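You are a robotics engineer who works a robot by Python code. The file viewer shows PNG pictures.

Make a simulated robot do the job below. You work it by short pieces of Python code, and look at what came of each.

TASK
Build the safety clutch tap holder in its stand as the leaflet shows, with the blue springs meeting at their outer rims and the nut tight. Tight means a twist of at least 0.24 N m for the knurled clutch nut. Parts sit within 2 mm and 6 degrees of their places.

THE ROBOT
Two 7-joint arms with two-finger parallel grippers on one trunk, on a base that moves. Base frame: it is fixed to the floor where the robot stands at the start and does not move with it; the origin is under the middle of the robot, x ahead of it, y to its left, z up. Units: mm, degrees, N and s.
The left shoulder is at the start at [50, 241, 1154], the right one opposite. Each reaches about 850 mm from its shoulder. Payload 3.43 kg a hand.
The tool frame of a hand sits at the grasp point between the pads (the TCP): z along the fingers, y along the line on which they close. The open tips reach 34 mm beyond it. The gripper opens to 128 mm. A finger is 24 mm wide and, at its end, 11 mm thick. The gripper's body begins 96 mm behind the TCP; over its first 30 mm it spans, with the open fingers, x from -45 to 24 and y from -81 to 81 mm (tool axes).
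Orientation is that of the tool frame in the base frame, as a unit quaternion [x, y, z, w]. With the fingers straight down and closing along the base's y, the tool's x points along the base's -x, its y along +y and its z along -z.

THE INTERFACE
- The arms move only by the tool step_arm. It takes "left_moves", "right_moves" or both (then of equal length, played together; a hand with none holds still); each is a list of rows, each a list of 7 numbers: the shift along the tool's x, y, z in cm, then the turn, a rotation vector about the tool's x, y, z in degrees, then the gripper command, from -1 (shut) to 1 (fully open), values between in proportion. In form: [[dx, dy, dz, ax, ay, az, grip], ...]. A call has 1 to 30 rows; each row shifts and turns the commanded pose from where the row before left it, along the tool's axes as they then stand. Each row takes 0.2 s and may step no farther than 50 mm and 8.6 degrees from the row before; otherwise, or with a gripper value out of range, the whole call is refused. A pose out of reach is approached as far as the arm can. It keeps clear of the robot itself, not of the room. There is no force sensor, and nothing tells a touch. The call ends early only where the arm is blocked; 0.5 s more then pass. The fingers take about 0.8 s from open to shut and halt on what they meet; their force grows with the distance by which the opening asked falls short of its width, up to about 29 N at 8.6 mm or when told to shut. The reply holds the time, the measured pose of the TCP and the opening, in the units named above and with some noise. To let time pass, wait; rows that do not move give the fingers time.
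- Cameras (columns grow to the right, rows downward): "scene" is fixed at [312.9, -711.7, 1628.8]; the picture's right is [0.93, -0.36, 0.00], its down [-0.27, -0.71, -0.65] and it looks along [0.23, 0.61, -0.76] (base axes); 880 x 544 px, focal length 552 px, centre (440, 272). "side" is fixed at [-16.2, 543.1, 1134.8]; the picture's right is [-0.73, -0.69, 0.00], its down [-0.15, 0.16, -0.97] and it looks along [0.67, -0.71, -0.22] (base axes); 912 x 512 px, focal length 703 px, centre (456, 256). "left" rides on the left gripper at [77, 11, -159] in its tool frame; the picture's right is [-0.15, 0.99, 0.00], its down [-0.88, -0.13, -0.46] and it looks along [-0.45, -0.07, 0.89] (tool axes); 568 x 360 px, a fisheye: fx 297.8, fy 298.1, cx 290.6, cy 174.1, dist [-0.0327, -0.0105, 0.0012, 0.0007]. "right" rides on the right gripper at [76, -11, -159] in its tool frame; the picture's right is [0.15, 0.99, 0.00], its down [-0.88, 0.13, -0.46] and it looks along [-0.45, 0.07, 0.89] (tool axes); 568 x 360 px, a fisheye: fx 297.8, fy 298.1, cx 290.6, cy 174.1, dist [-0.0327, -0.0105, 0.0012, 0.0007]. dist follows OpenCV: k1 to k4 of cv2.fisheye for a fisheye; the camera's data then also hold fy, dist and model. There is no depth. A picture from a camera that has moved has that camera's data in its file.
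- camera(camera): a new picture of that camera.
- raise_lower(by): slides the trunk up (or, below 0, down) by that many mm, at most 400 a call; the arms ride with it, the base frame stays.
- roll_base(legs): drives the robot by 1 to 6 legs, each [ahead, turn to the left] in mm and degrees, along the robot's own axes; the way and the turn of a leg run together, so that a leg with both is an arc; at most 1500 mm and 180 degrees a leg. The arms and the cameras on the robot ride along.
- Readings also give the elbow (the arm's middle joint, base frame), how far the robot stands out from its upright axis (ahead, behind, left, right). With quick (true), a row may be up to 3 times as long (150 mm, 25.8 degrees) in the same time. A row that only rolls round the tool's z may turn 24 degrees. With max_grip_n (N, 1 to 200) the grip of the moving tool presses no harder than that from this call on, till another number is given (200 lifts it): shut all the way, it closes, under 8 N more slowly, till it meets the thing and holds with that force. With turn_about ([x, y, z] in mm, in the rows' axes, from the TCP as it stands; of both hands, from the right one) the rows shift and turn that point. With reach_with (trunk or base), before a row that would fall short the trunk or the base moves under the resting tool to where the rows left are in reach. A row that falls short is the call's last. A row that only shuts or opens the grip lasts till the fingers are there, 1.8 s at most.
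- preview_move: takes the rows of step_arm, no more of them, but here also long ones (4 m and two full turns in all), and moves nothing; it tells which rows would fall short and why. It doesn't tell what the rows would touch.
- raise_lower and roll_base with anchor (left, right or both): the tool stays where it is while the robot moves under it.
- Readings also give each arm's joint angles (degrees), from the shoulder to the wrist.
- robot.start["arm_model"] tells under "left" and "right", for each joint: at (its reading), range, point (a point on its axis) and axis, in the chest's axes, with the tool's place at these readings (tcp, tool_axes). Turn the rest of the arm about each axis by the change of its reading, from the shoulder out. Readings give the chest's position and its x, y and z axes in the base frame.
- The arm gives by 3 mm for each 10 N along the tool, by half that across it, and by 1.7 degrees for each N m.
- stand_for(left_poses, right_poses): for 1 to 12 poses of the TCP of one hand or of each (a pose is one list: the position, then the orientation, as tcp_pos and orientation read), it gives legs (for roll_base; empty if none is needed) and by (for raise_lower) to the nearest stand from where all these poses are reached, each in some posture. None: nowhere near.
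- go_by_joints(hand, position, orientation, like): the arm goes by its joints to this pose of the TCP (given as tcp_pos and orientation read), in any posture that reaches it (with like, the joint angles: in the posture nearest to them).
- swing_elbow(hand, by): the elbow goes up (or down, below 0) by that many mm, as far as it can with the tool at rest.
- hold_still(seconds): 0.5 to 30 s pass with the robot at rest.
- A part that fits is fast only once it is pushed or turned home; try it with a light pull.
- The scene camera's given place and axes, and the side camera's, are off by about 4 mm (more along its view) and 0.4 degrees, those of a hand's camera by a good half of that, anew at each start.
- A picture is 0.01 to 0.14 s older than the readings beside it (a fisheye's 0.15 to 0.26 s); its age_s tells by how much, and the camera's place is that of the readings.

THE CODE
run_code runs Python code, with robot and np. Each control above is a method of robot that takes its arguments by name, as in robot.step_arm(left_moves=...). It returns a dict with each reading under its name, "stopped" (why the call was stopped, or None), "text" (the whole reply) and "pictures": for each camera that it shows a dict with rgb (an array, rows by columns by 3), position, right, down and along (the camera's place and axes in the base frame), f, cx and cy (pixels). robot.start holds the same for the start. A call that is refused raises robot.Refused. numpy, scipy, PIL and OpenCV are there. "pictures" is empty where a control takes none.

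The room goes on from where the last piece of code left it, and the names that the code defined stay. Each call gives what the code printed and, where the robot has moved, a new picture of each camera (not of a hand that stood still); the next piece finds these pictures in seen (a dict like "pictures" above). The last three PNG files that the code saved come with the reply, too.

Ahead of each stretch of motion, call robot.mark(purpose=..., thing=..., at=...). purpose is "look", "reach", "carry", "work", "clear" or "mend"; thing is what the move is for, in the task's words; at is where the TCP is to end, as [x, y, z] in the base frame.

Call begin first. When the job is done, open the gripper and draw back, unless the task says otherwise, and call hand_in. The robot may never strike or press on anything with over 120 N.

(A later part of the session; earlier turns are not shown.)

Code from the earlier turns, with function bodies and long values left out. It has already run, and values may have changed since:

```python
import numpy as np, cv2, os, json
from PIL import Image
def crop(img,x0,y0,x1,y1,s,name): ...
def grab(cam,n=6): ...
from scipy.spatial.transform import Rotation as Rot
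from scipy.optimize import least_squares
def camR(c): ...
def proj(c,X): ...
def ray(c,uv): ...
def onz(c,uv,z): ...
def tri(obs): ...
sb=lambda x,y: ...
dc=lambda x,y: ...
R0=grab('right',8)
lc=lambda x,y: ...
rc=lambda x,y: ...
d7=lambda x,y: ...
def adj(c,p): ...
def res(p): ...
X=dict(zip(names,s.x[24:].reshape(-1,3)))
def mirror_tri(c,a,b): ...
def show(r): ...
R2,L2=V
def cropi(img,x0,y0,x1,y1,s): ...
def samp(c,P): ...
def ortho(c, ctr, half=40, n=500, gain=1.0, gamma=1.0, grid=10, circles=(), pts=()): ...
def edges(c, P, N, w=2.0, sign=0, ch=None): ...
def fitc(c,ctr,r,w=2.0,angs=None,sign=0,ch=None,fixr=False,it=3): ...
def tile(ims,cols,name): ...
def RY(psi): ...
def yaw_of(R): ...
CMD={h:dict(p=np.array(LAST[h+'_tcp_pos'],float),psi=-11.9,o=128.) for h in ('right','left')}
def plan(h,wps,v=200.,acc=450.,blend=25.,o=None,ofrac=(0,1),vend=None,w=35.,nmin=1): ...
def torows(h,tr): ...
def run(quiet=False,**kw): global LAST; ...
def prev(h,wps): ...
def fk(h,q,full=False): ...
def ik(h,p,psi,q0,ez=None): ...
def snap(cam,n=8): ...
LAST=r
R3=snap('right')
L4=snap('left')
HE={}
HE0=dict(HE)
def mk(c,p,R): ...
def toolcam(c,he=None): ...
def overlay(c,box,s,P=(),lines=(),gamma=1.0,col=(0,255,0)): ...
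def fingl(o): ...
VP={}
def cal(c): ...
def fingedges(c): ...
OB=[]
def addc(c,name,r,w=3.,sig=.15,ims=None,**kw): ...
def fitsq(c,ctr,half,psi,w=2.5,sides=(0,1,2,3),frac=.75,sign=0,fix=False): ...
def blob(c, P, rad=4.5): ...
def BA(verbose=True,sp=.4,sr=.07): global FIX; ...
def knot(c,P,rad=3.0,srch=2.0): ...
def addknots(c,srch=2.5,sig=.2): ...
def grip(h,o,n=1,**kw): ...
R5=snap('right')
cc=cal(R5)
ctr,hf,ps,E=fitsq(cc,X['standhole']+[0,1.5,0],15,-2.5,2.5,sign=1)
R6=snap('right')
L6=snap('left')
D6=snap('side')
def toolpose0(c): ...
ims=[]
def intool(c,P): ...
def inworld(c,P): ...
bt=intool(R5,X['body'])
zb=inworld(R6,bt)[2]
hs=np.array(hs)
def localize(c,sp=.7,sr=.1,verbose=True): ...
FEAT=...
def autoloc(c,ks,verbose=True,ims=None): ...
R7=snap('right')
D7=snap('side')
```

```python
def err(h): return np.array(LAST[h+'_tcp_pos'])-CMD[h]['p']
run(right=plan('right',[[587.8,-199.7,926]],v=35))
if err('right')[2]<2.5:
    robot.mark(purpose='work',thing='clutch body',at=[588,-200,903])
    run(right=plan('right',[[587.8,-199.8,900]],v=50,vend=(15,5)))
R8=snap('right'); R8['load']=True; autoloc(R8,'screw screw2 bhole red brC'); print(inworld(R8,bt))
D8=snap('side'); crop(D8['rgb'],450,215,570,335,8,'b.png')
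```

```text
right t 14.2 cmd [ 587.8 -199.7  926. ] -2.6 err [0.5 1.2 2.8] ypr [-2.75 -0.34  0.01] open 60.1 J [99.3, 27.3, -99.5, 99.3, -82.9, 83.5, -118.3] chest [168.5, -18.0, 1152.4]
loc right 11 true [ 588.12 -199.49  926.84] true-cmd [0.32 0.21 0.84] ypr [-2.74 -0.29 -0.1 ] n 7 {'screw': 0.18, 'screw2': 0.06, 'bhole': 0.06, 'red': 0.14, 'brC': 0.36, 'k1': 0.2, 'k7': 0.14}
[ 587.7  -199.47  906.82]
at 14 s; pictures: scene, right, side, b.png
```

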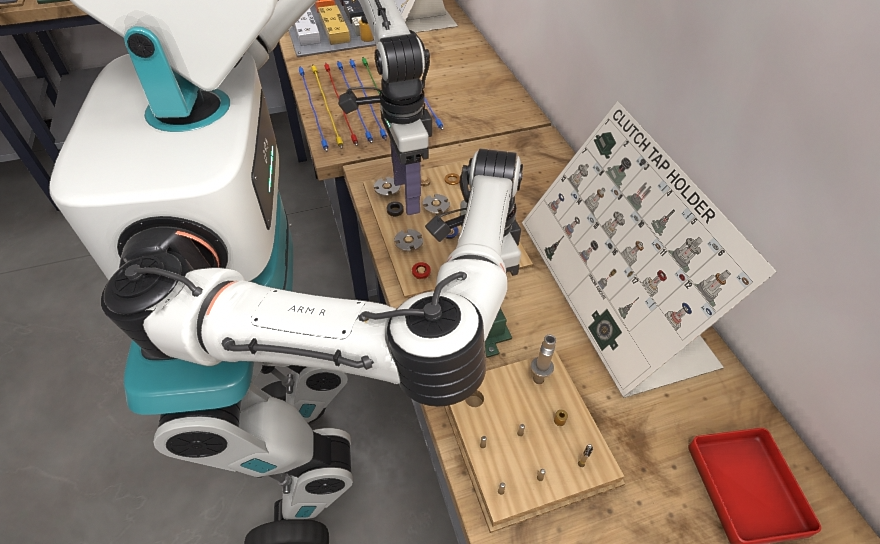

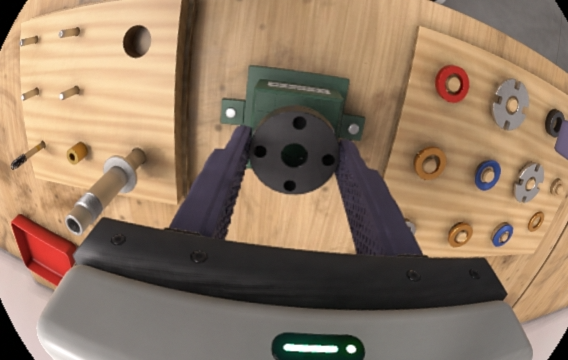

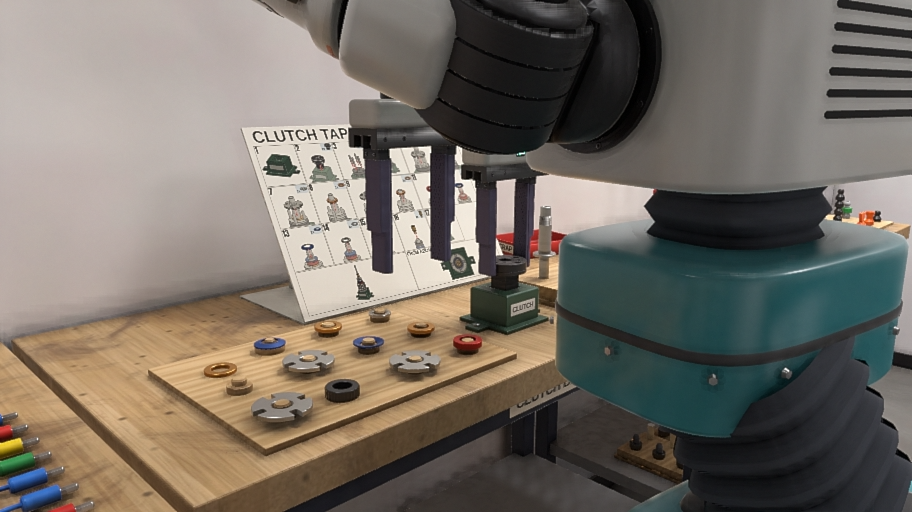

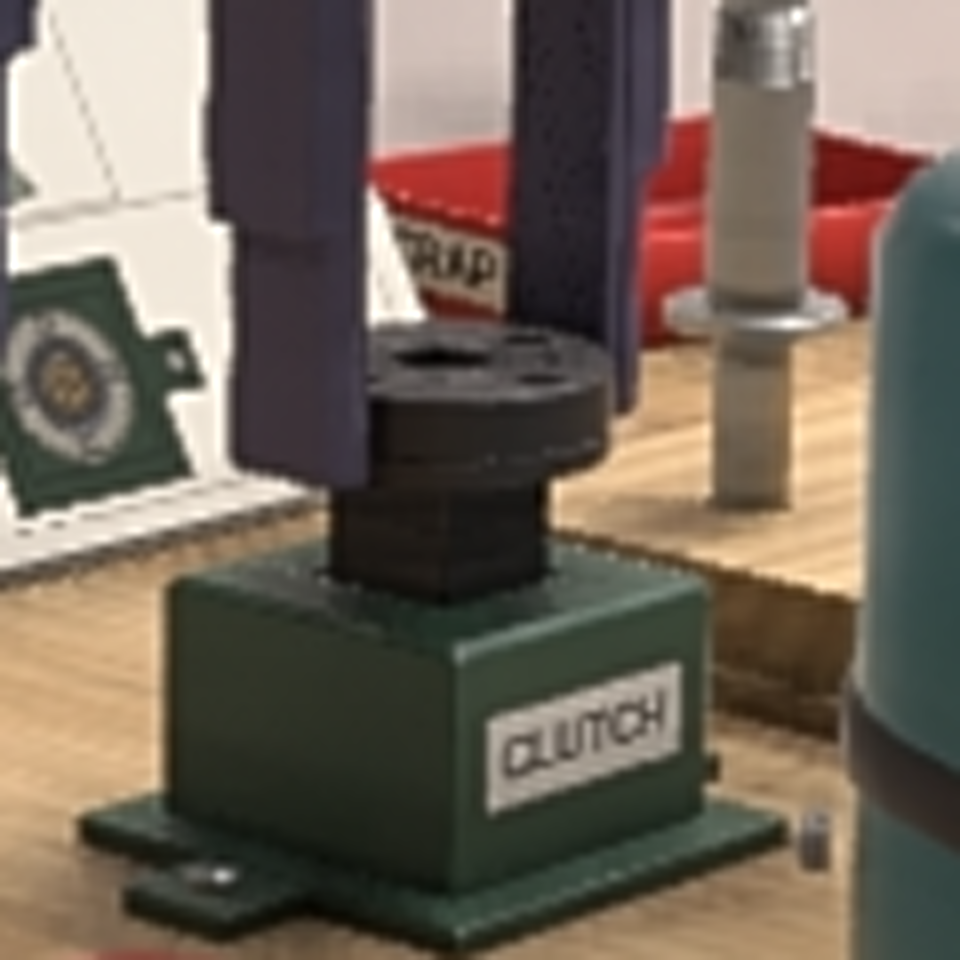

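```python
robot.mark(purpose='work',thing='clutch body',at=[588,-200,903])
run(right=plan('right',[[587.8,-200.0,898.5]],v=50,vend=(15,6)))
R9=snap('right'); R9['load']=True; autoloc(R9,'screw screw2 bhole red brC'); print(inworld(R9,bt))
for k,r_ in (('body',8.7),('h1',4.3),('h2',4.3),('h3',4.3),('h4',4.3)):
    P=inworld(R9,intool(R5,X[k])); f=fitc(cal(R9),P,r_,2,sign=1); print(k,P,f[:2])
D9=snap('side'); crop(D9['rgb'],450,215,570,335,8,'b.png')
```

```text
right t 15.4 cmd [ 587.8 -200.   898.5] -2.6 err [0.1 1.5 5.9] ypr [-2.75 -0.34  0.01] open 60.1 J [96.9, 27.2, -100.8, 99.1, -85.3, 81.5, -118.1] chest [167.7, -17.9, 1152.6]
loc right 12 true [ 588.11 -199.69  903.73] true-cmd [0.31 0.31 5.23] ypr [-2.71 -0.36 -0.04] n 8 {'screw': 0.19, 'screw2': 0.12, 'bhole': 0.01, 'red': 0.23, 'brC': 0.47, 'k1': 0.14, 'k5': 0.08, 'k7': 0.15}
[ 587.72 -199.65  883.71]
body [ 587.72 -199.65  883.71] (array([ 587.73, -199.67,  883.71]), np.float64(8.588827342063574))
h1 [ 565.21 -198.69  883.89] (array([ 565.33, -198.67,  883.89]), np.float64(4.277431529048846))
h2 [ 588.61 -177.1   883.9 ] (array([ 588.68, -177.01,  883.9 ]), np.float64(4.2432707829308045))
h3 [ 610.   -200.6   884.49] (array([ 610.06, -200.45,  884.49]), np.float64(4.152013800663071))
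h4 [ 586.94 -222.15  883.81] (array([ 587.05, -222.06,  883.81]), np.float64(4.159223896469403))
at 15 s; pictures: scene, right, side, b.png
```

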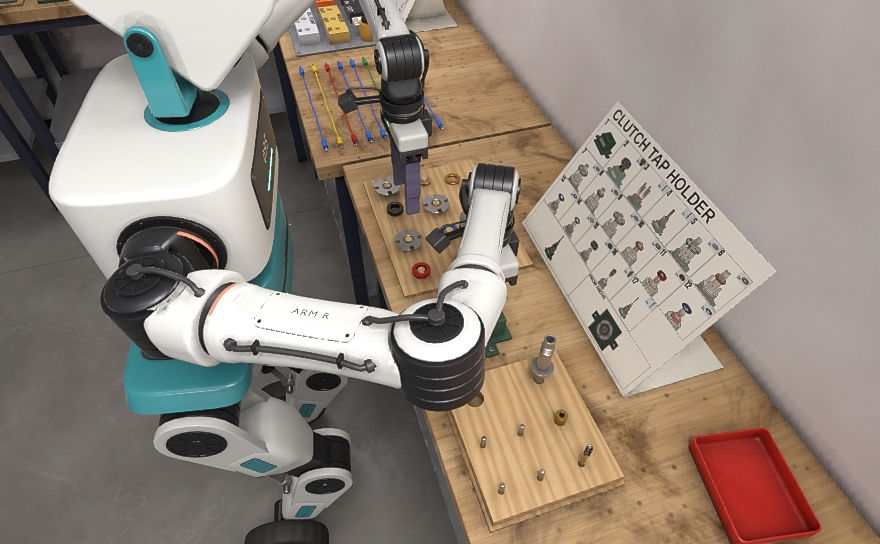

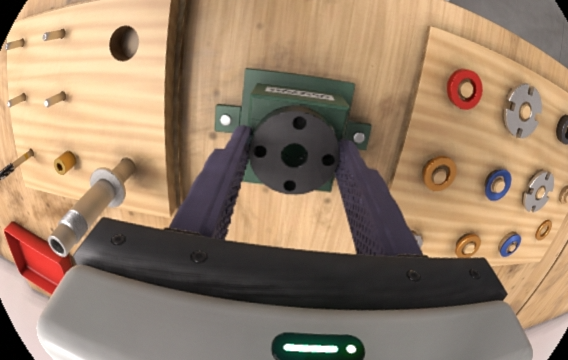

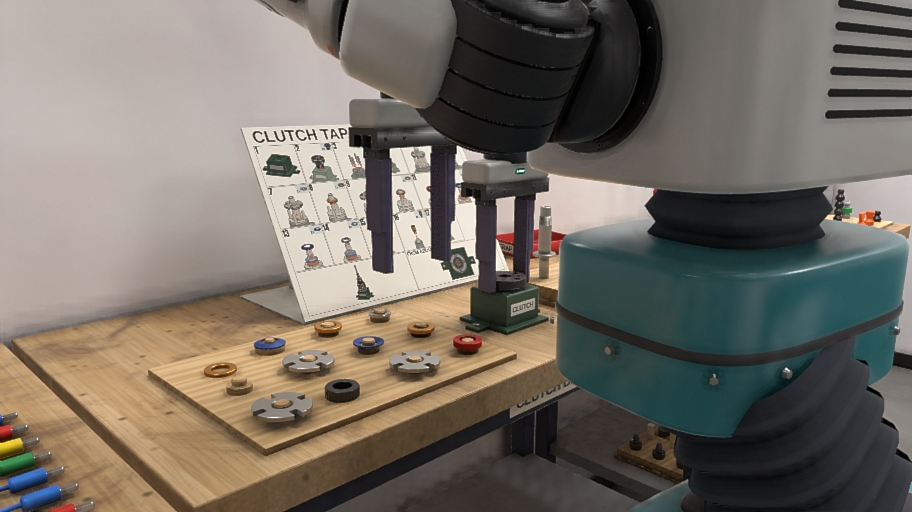

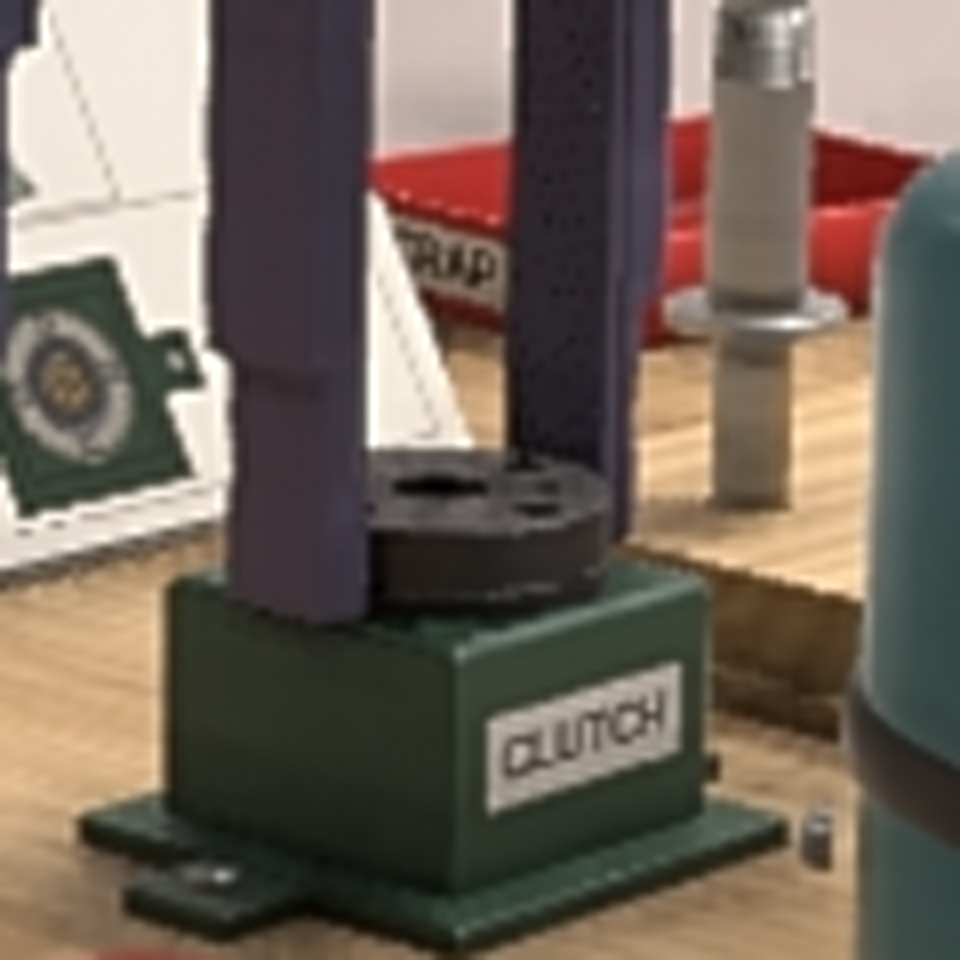

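```python
run(right=plan('right',[[587.8,-200.0,906.3]],v=25))
R10=snap('right'); R10['load']=True; autoloc(R10,'screw screw2 bhole red brC'); print(inworld(R10,bt))
for k,r_ in (('body',8.7),('h1',4.3),('h3',4.3)):
    P=inworld(R10,intool(R5,X[k])); f=fitc(cal(R10),P,r_,2,sign=1); print(k,P,f[:2])
D10=snap('side'); tile([cropi(d['rgb'],465,250,545,320,9) for d in (D9,D10)],2,'b.png')
```

```text
right t 16.1 cmd [ 587.8 -200.   906.3] -2.6 err [ 0.9  0.4 -0.7] ypr [-2.75 -0.34  0.12] open 60.1 J [97.1, 27.5, -100.7, 99.6, -85.4, 81.5, -117.9] chest [167.7, -17.8, 1150.9]
loc right 13 true [ 588.06 -199.75  903.76] true-cmd [ 0.26  0.25 -2.54] ypr [-2.71 -0.37 -0.01] n 8 {'screw': 0.17, 'screw2': 0.14, 'bhole': 0.05, 'red': 0.21, 'brC': 0.53, 'k1': 0.18, 'k5': 0.06, 'k7': 0.09}
[ 587.68 -199.69  883.74]
body [ 587.68 -199.69  883.74] (array([ 587.66, -199.76,  883.74]), np.float64(8.59605416972465))
h1 [ 565.17 -198.74  883.91] (array([ 565.29, -198.73,  883.91]), np.float64(4.270904006596646))
h3 [ 609.95 -200.64  884.53] (array([ 610.  , -200.5 ,  884.53]), np.float64(4.144547408687089))
at 16 s; pictures: scene, side, b.png
```

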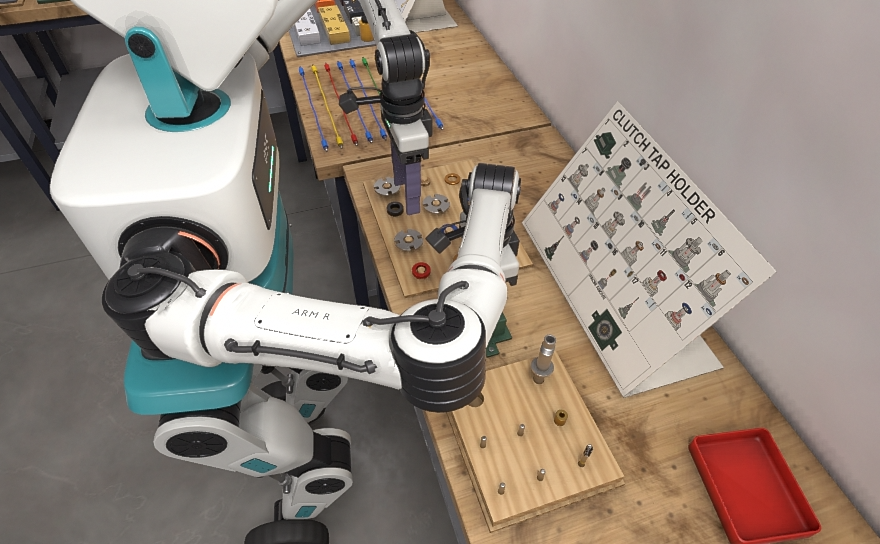

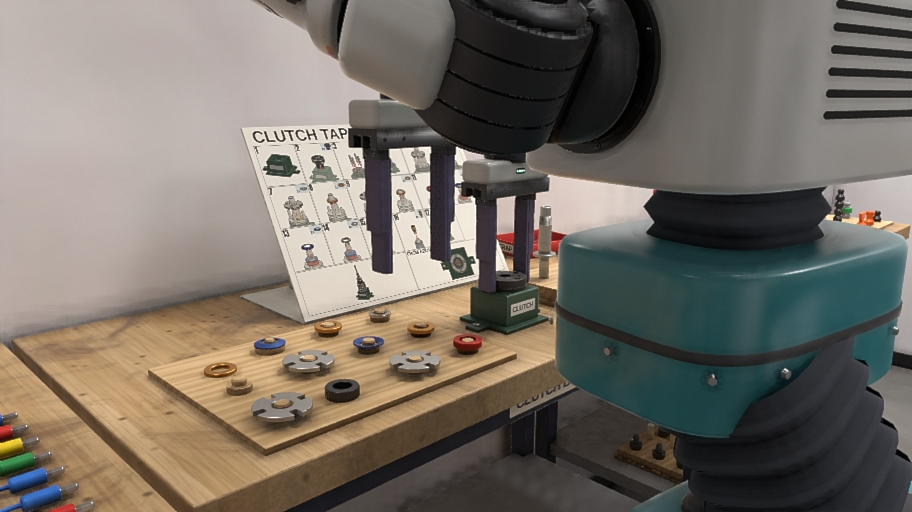

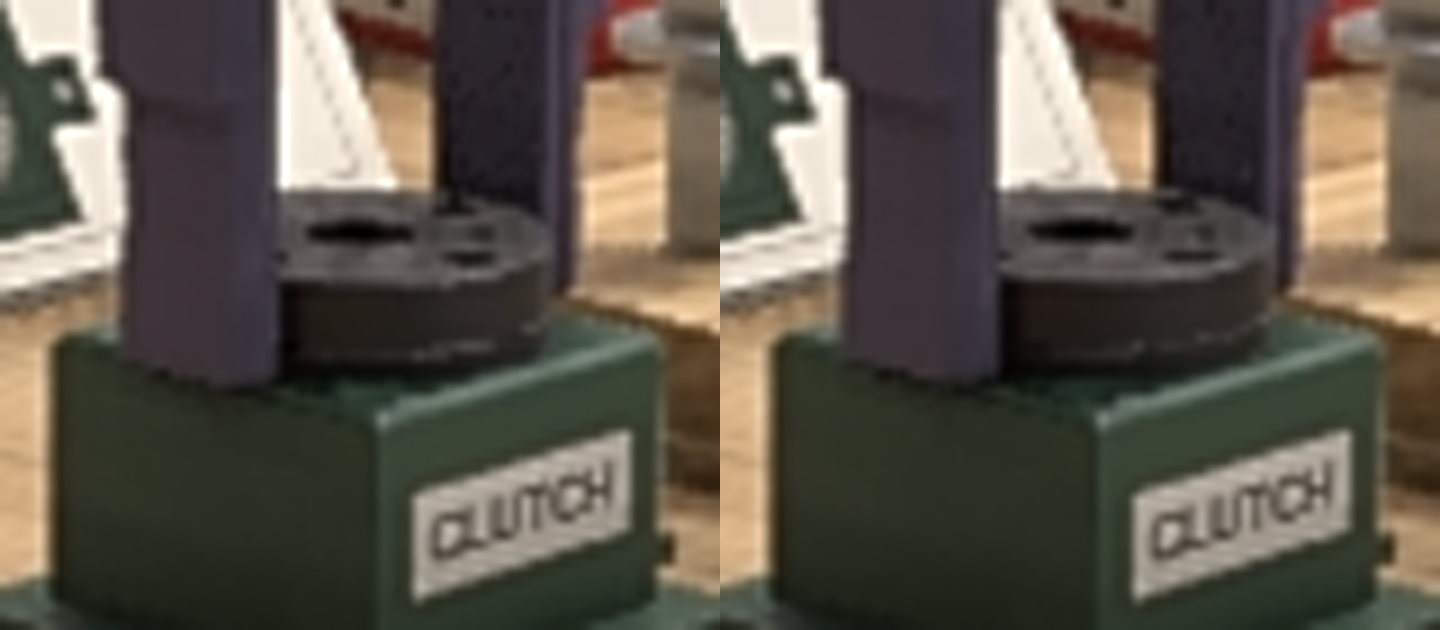

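```python
for k,k2 in (('body','B0'),('h1','B1'),('h2','B2'),('h3','B3'),('h4','B4')):
    r_=8.6 if k=='body' else 4.22; P=inworld(R10,intool(R5,X[k])); P[2]=883.9
    X[k2]=fitc(cal(R10),P,r_,2,sign=1)[0]; FEAT[k2]=(r_,dict(sign=1,sig=.15)); print(k2,X[k2])
print([X['pin%d'%i] for i in (1,2,3,4)])
def setopen(tr,o,f0,f1=None):
    n=len(tr); return [(p,ps,o if (i+1)/n>f0 else oo) for i,(p,ps,oo) in enumerate(tr)]
robot.mark(purpose='clear',thing='clutch body',at=[588,-200,935])
grip('right',72)
p=X['pin1']
robot.mark(purpose='reach',thing='drive pin',at=[500,-417,886])
tr=plan('right',[[587.8,-200,945],[p[0],p[1],935],[p[0],p[1],886.5]],blend=[22,22],v=220,vend=(50,15))
run(right=setopen(tr,26,.3))
R11=snap('right'); L11=snap('left'); D11=snap('side')
tile([cropi(R11['rgb'],240,100,350,210,8)],1,'a.png')
```

```text
B0 [ 587.6  -199.77  883.9 ]
B1 [ 565.3  -198.74  883.9 ]
B2 [ 588.68 -177.06  883.9 ]
B3 [ 610.36 -200.47  883.9 ]
B4 [ 586.98 -222.11  883.9 ]
[array([ 499.69, -417.04,  870.89]), array([ 559.37, -419.35,  871.12]), array([ 496.88, -486.71,  871.36]), array([ 556.38, -489.1 ,  870.54])]
right t 16.9 cmd [ 587.8 -200.   906.3] -2.6 err [-1.6 -0.2 -0.1] ypr [-2.75  0.12  0.34] open 71.6 J [97.0, 27.4, -100.5, 99.1, -84.8, 81.8, -118.4] chest [165.9, -17.3, 1151.7]
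right t 19.7 cmd [ 499.69 -417.04  886.5 ] -2.6 err [-0.69  0.94 -0.7 ] ypr [-2.75  0.23 -0.12] open 25.9 J [99.0, 67.3, -106.1, 113.6, -89.8, 81.7, -143.4] chest [167.3, -17.1, 1150.3]
at 20 s; pictures: scene, right, side, a.png
```

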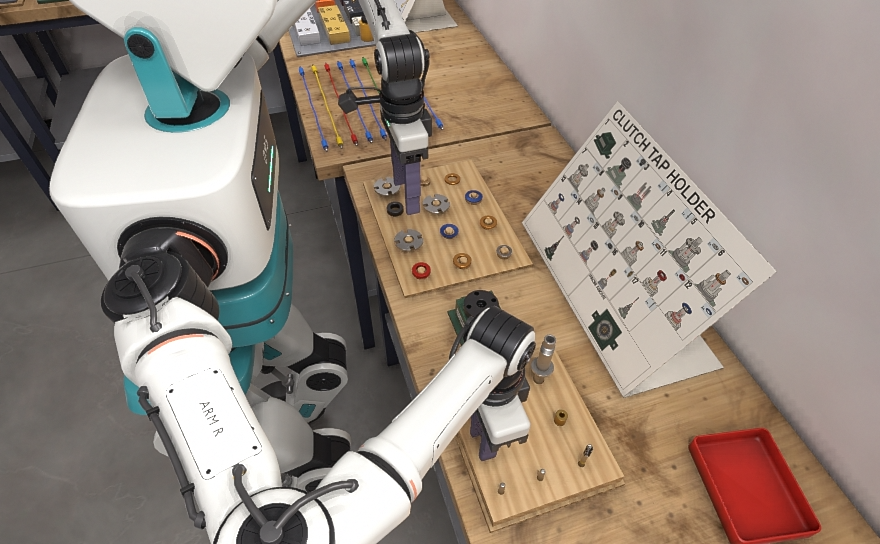

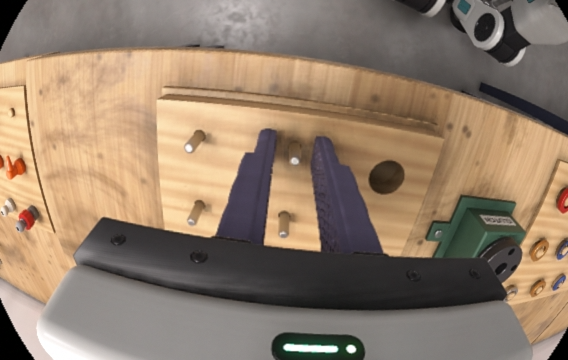

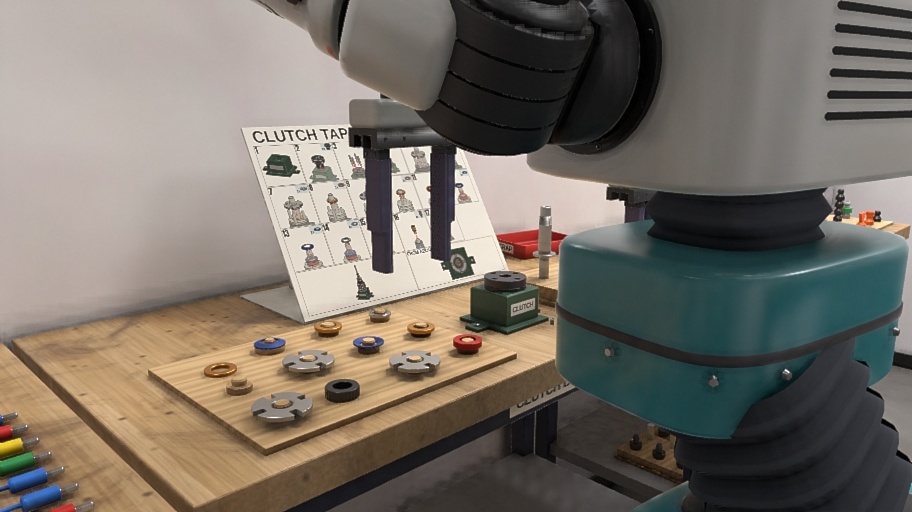

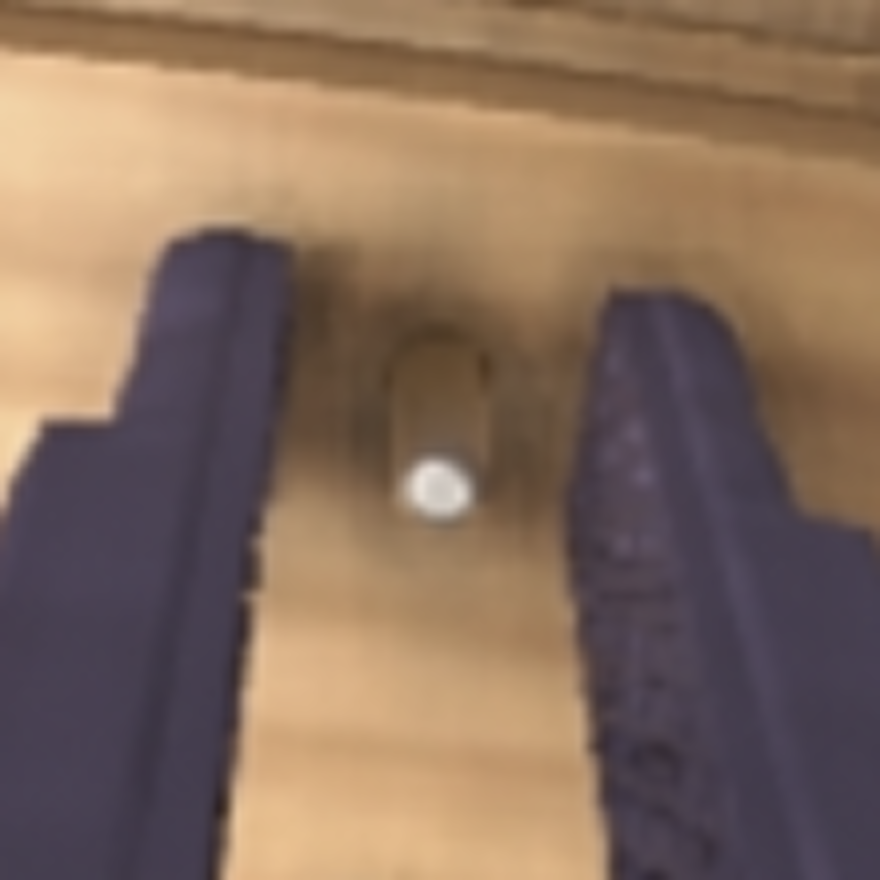

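```python
def addpins(c,ks,sig=.25):
    for k in ks:
        cc=cal(c); p=blob(cc,X[k]); OB[:]=[o for o in OB if not(o[0] is c and o[1]==k)]; OB.append((c,k,proj(cc,p),sig))
addpins(R11,['pin1','pin2','pin3','pin4']); autoloc(R11,'bhole screw')
addknots(L11)
for k in 'screw2 red plateC plateA'.split(): addc(L11,k,FEAT[k][0],2.5,**FEAT[k][1])
for k in 'B0 B1 B2 B3 B4'.split(): addc(L11,k,FEAT[k][0],2.,sign=1,sig=.3); addc(R10,k,FEAT[k][0],2.,**FEAT[k][1])
s=BA(sr=.1,sp=.5)
for k in 'pin1 pin2 pin3 pin4 bhole B0 B1 B2 B3 B4 screw screw2'.split(): print(k,X[k])
print('pin1 in tool',intool(R11,X['pin1']))
ims=[]
for k in ('pin1','pin2','pin3','pin4'):
    P=X[k].copy(); P[2]=X['bhole'][2]; ims.append(ortho(cal(R11),P,12,400,gamma=.8,circles=[(P[0],P[1],4)],grid=5))
for k in ('pin1','pin2','pin3','pin4'):
    P=X[k].copy(); ims.append(ortho(cal(R11),P,12,400,gamma=.8,circles=[(P[0],P[1],4)],grid=5))
tile(ims,4,'a.png')
```

```text
loc right 14 true [ 498.74 -417.19  885.97] true-cmd [-0.95 -0.15 -0.53] ypr [-2.65  0.11 -0.13] n 11 {'pin1': 0.56, 'pin2': 0.57, 'pin3': 0.11, 'pin4': 0.28, 'bhole': 0.26, 'screw': 0.21, 'k0': 0.07, 'k1': 0.05, 'k7': 0.04, 'k8': 0.21, 'k9': 0.1}
[[ 6.11  3.13 -1.55 -0.24 -0.26  0.43]
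 [ 1.78 -0.91 -5.66 -0.02  0.03 -0.07]
 [-0.23 -0.88  2.   -0.08  0.11  0.07]
 [-1.75 -2.08 -3.41 -0.04  0.11 -0.21]] [ 0.68 -0.3 ]
{'right': array([  76.38,  -13.4 , -158.38]), 'left': array([  76.26,   11.12, -161.66])}
0 right [ 0.11  0.05  0.08 -0.01 -0.05 -0.04] n 16 rms 0.32 max 0.86 [-0.06  0.01 -0.12] [-0.03 -0.03 -0.02]
1 left [ 0.38  0.26  0.28  0.03 -0.05  0.03] n 16 rms 0.25 max 0.69 [-0.08  0.84 -0.1 ] [ 0.1  -0.11  0.01]
2 right [-0.29  0.74  0.32  0.04  0.04  0.02] n 16 rms 0.12 max 0.22 [-0.3   0.17  0.39] [-11.84   0.04   0.05]
3 left [-0.36  1.24  0.52  0.1   0.04  0.09] n 16 rms 0.20 max 0.46 [-0.32  0.98  0.69] [-11.77   0.07   0.06]
4 right [ 0.15  0.91 -0.54  0.24  0.07 -0.29] n 15 rms 0.21 max 0.47 [ 0.24  0.56 -0.49] [-2.66 -0.05  0.22]
5 right [-0.02  0.5  -0.62 -0.04  0.    0.13] n 14 rms 0.09 max 0.13 [ 0.12  0.57 -1.11] [-2.23 -0.14 -0.02]
6 left [ 0.19 -0.55  0.71 -0.07 -0.02 -0.  ] n 8 rms 0.14 max 0.25 [1.83 0.   0.23] [-2.44 -0.1  -0.02]
7 right [ 0.2  -0.01 -0.43  0.1  -0.05 -0.01] n 13 rms 0.21 max 0.48 [ 0.39  0.45 -0.67] [-2.75 -0.1   0.11]
8 right [ 0.49 -0.86  0.49 -0.02 -0.01 -0.05] n 8 rms 0.14 max 0.30 [ 0.58 -0.89  0.74] [-2.77 -0.1  -0.04]
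9 left [-0.31 -0.12 -0.14 -0.04  0.01  0.03] n 9 rms 0.15 max 0.30 [ 1.38  0.19 -0.51] [-2.49  0.12  0.11]
10 right [ 0.16 -0.14  0.76  0.   -0.01 -0.03] n 7 rms 0.15 max 0.23 [ 0.54 -0.27  0.52] [-2.77 -0.05  0.01]
11 right [ 0.   -0.51 -0.44 -0.05 -0.   -0.01] n 7 rms 0.09 max 0.15 [0.37 0.61 1.11] [-2.74 -0.3  -0.08]
12 right [ 0.08 -0.74  0.13 -0.06 -0.   -0.01] n 8 rms 0.10 max 0.19 [0.39 0.7  5.44] [-2.72 -0.37 -0.01]
13 right [-0.22  0.19 -0.83 -0.05  0.05  0.03] n 13 rms 0.10 max 0.30 [ 0.37  0.61 -2.29] [-2.72 -0.36  0.04]
14 right [-0.23 -0.51 -0.17 -0.04  0.01  0.03] n 11 rms 0.10 max 0.15 [-0.79  0.23 -0.61] [-2.66  0.13 -0.1 ]
15 left [-0.43 -0.1  -0.03 -0.06  0.01 -0.01] n 13 rms 0.15 max 0.29 [ 1.44  0.38 -0.61] [-2.49  0.13  0.09]
pin1 [ 499.71 -416.45  871.37]
pin2 [ 559.51 -419.07  870.59]
pin3 [ 497.04 -486.28  871.33]
pin4 [ 556.63 -488.91  870.34]
bhole [ 517.79 -341.79  846.1 ]
B0 [ 587.62 -199.42  884.36]
B1 [ 565.32 -198.39  884.41]
B2 [ 588.63 -176.76  884.51]
B3 [ 610.4  -200.11  884.26]
B4 [ 587.01 -221.75  884.27]
screw [ 585.68 -256.71  827.2 ]
screw2 [ 590.34 -142.68  826.79]
pin1 in tool [-0.82  0.43 14.52]
at 20 s; pictures: a.png
```

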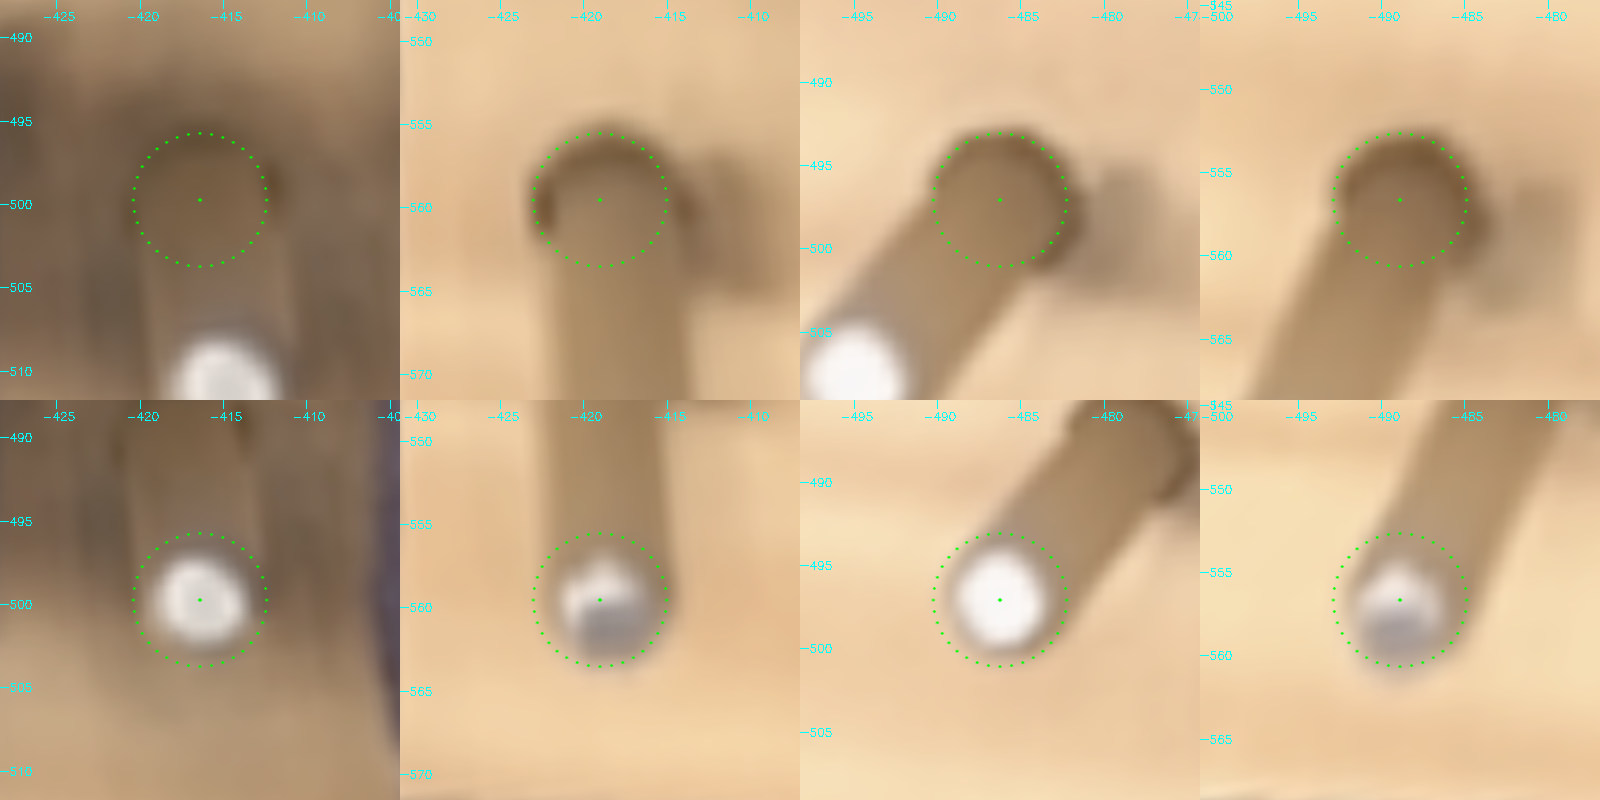

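```python
grip('right',0)
R12=snap('right'); R12['load']=True; addpins(R12,['pin3','pin4']); autoloc(R12,'bhole screw')
pt=intool(R12,blob(cal(R12),X['pin1'])); print('top in tool',pt)
robot.mark(purpose='carry',thing='drive pin',at=[610,-200,928])
h=X['B3']; c=CMD['right']['p']
run(right=plan('right',[[c[0],c[1],960],[h[0]-.9,h[1],965],[h[0]-.9,h[1],952]],blend=[35,12],v=220))
R13=snap('right'); L13=snap('left'); D13=snap('side')
tile([cropi(R13['rgb'],235,70,355,190,7),cropi(L13['rgb'],75,155,175,255,8.4)],2,'a.png'); crop(D13['rgb'],460,220,550,310,10,'b.png')
```

```text
right t 20.5 cmd [ 499.69 -417.04  886.5 ] -2.6 err [-0.69  0.94 -0.8 ] ypr [-2.75  0.23 -0.12] open 6.5 J [99.0, 67.3, -106.1, 113.5, -89.8, 81.7, -143.4] chest [167.4, -17.1, 1150.3]
loc right 16 true [ 499.39 -416.18  885.72] true-cmd [-0.3   0.86 -0.78] ypr [-2.67  0.17 -0.11] n 9 {'pin3': 0.17, 'pin4': 0.28, 'bhole': 0.1, 'screw': 0.12, 'k0': 0.1, 'k1': 0.03, 'k7': 0.13, 'k8': 0.2, 'k9': 0.13}
top in tool [-0.46 -0.31 14.36]
right t 22.9 cmd [ 609.5  -200.11  952.  ] -2.6 err [-2.1   1.31  1.3 ] ypr [-2.75  0.23 -0.01] open 6.5 J [101.5, 25.0, -98.6, 93.1, -79.6, 86.0, -122.2] chest [166.5, -16.3, 1152.6]
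at 23 s; pictures: scene, right, side, a.png, b.png
```

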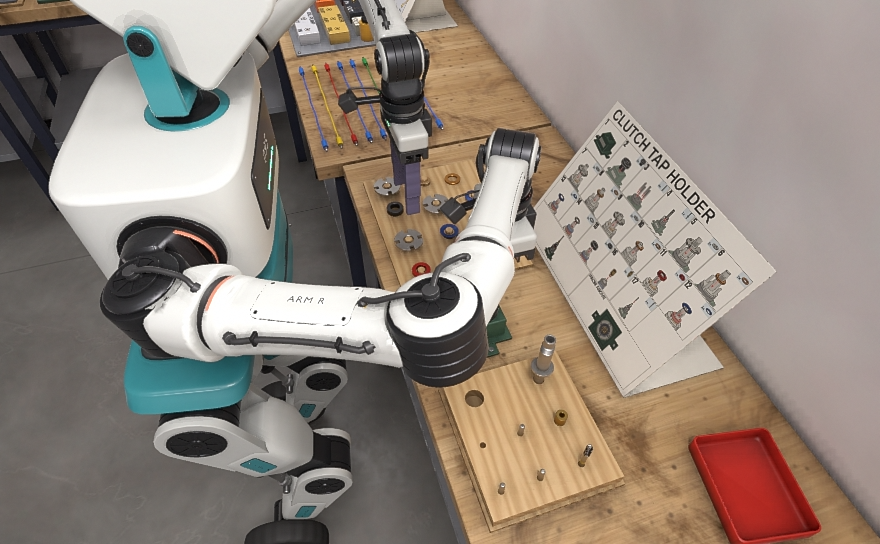

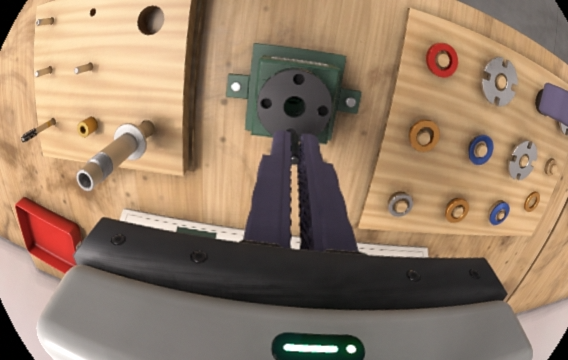

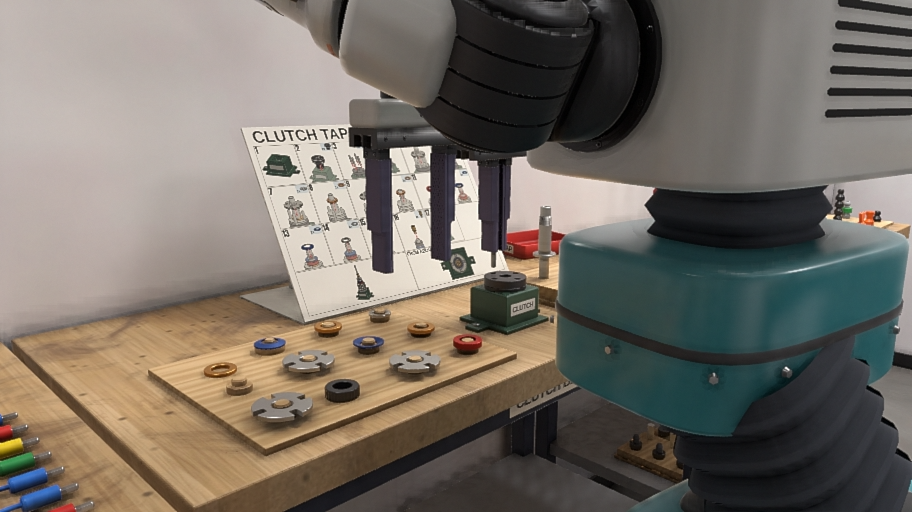

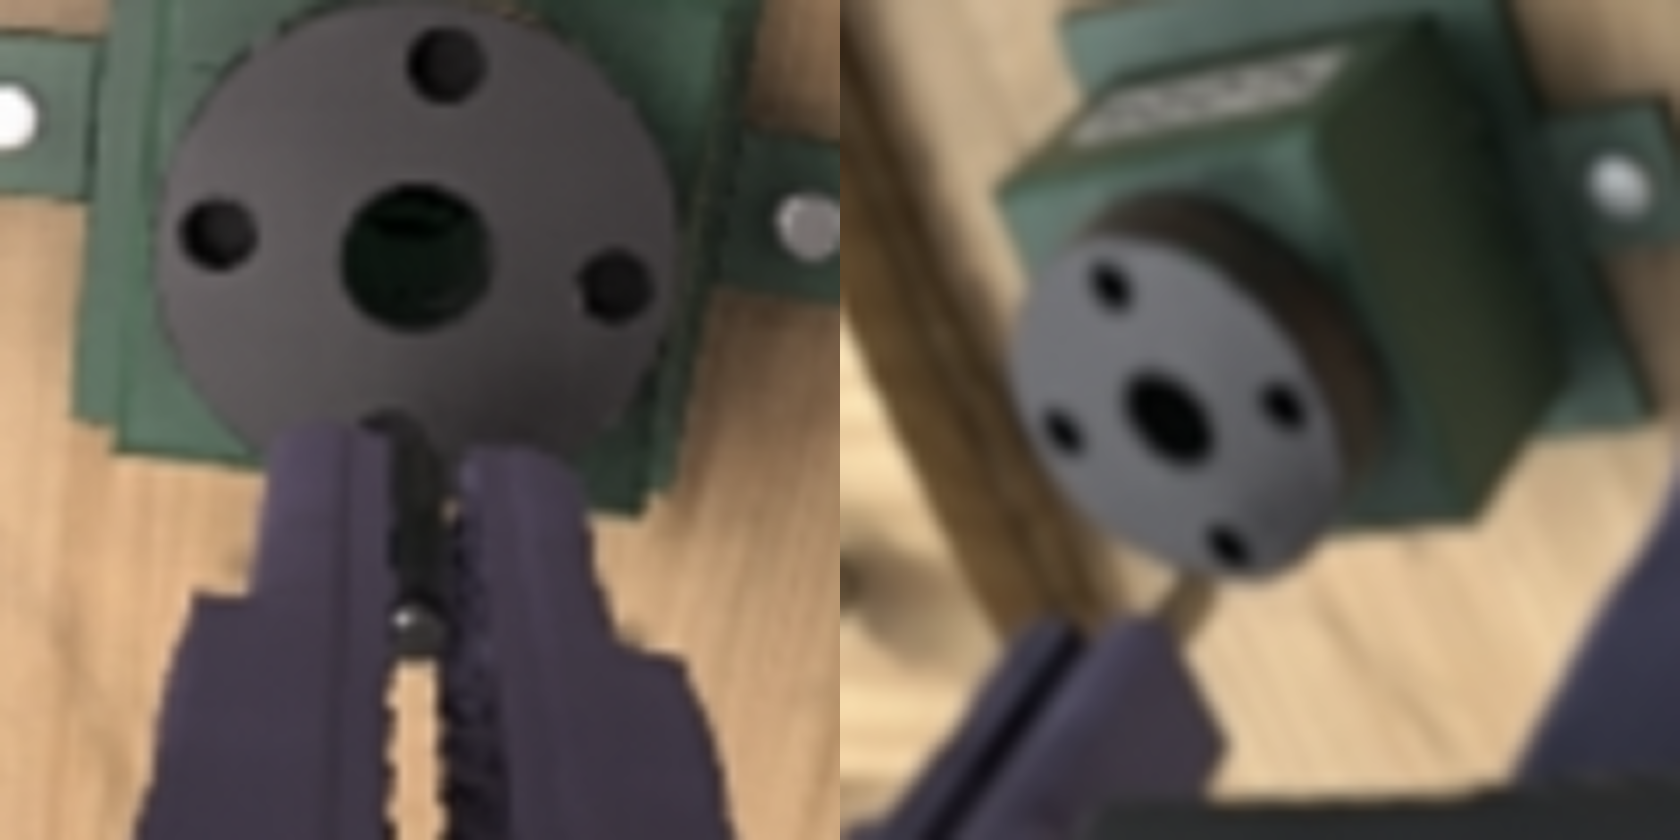

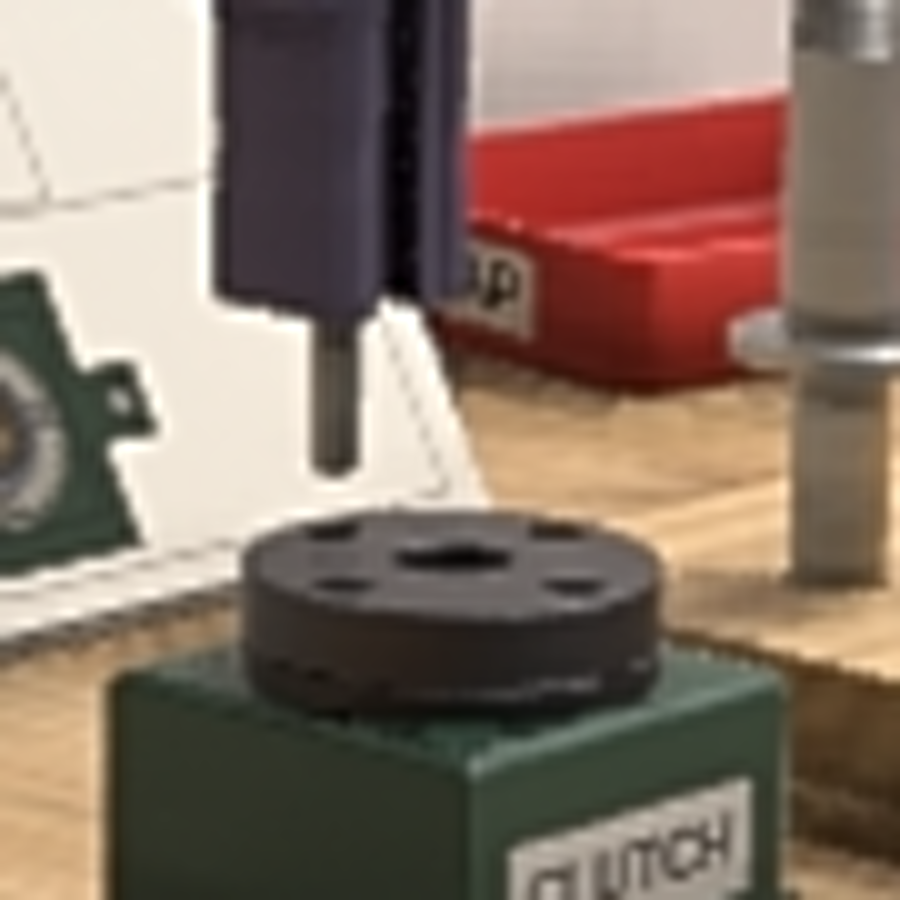

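```python
def cyl(c,P,r,zs,w=2.0,sign=0):
    P=np.array(P,float); d=P-c['position']; n=np.array([-d[1],d[0],0]); n/=np.linalg.norm(n)
    A=np.array([[P[0],P[1],z] for z in zs]); N=np.tile(n,(len(zs),1))
    t1,g1=edges(c,A+r*n,N,w,sign); t2,g2=edges(c,A-r*n,-N,w,sign)
    return n,(t1-t2)/2,2*r+t1+t2
def cylpts(P,r,z0,z1,c):
    d=np.array(P)-c['position']; n=np.array([-d[1],d[0],0]); n/=np.linalg.norm(n)
    out=[np.array([P[0],P[1],z])+s*r*n for z in np.arange(z0,z1,2.) for s in (-1,1)]
    return out
def circ(P,r,n=24): return [np.array(P)+r*np.array([np.cos(a),np.sin(a),0]) for a in np.arange(n)/n*2*np.pi]
# tie the side camera to the body as well
cc=cal(D11); 
for k in 'B0 B1 B2 B3 B4'.split():
    uv=proj(cc,X[k]); i,j=np.round(uv).astype(int); g=cc['rgb'].astype(float).mean(-1); rad=7 if k=='B0' else 4; rv=2
    pch=g[j-rv:j+rv+1,i-rad:i+rad+1]; w=np.clip(np.median(g[j-2:j+3,i-rad-2:i+rad+3])*.95-pch,0,None) if k!='B0' else np.clip(70-pch,0,None)
    yy,xx=np.mgrid[j-rv:j+rv+1,i-rad:i+rad+1]; m=np.array([(xx*w).sum(),(yy*w).sum()])/w.sum(); print(k,uv,m-uv)
autoloc(R13,'B0 B1 B2 B4 screw screw2 bhole red')
top=inworld(R13,pt); bot=inworld(R13,pt+[0,0,44]); print('top',top,'bot',bot,'hole',X['B3'])
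print('side',cyl(cal(D13),bot,3.5,np.arange(bot[2]+4,bot[2]+18,2.),sign=1))
L13['id']; VP[L13['id']]=VP[L11['id']]; addknots(L13)
for k in 'B0 B1 B2 B3 B4'.split(): addc(L13,k,FEAT[k][0],2.,sign=1,sig=.2)
autoloc(L13,'screw2 red plateC plateA')
print('left',cyl(cal(L13),bot,3.5,np.arange(bot[2]+5,bot[2]+11,1.),sign=1))
P=circ(X['B3'],4.2)+circ(bot,3.5)+circ(top,3.5)
tile([overlay(cal(R13),(270,115,320,175),14,P,gamma=.6),overlay(cal(L13),(90,195,140,255),14,P,gamma=.7)],2,'a.png')
Image.fromarray(overlay(cal(D13),(475,235,535,295),14,P,gamma=.7)).save('b.png')
```

```text
B0 [504.87 275.16] [0.36 0.32]
B1 [516.96 278.02] [0.5  0.43]
B2 [493.85 277.91] [-0.88  0.97]
B3 [492.74 272.4 ] [0.28 0.22]
B4 [515.18 272.44] [-0.13  0.23]
loc right 17 true [ 608.6  -197.94  954.13] true-cmd [-0.89  2.17  2.13] ypr [-2.75  0.18 -0.21] n 11 {'B0': 0.12, 'B1': 0.09, 'B2': 0.15, 'B4': 0.06, 'screw': 0.19, 'screw2': 0.43, 'bhole': 0.11, 'red': 0.1, 'k3': 0.2, 'k6': 0.13, 'k7': 0.21}
top [ 609.   -198.32  939.78] bot [ 608.85 -198.48  895.78] hole [ 610.4  -200.11  884.26]
side (array([0.77, 0.64, 0.  ]), array([-0.05, -0.02, -0.05, -0.05,  0.  ,  0.  ,  0.02]), array([6.9 , 6.95, 7.  , 7.  , 7.  , 7.  , 6.85]))
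loc left 18 true [532.37  29.72 984.15] true-cmd [ 1.37  0.72 -0.85] ypr [-2.48  0.11  0.08] n 13 {'B0': 0.13, 'B1': 0.23, 'B2': 0.12, 'B3': 0.36, 'B4': 0.13, 'screw2': 0.24, 'red': 0.14, 'plateC': 0.25, 'plateA': 0.03, 'k0': 0.06, 'k1': 0.1, 'k8': 0.06, 'k9': 0.35}
left (array([0.85, 0.53, 0.  ]), array([0.6 , 0.6 , 0.55, 0.5 , 0.47, 0.47]), array([7.1 , 7.1 , 7.1 , 7.  , 6.95, 6.95]))
at 23 s; pictures: a.png, b.png
```

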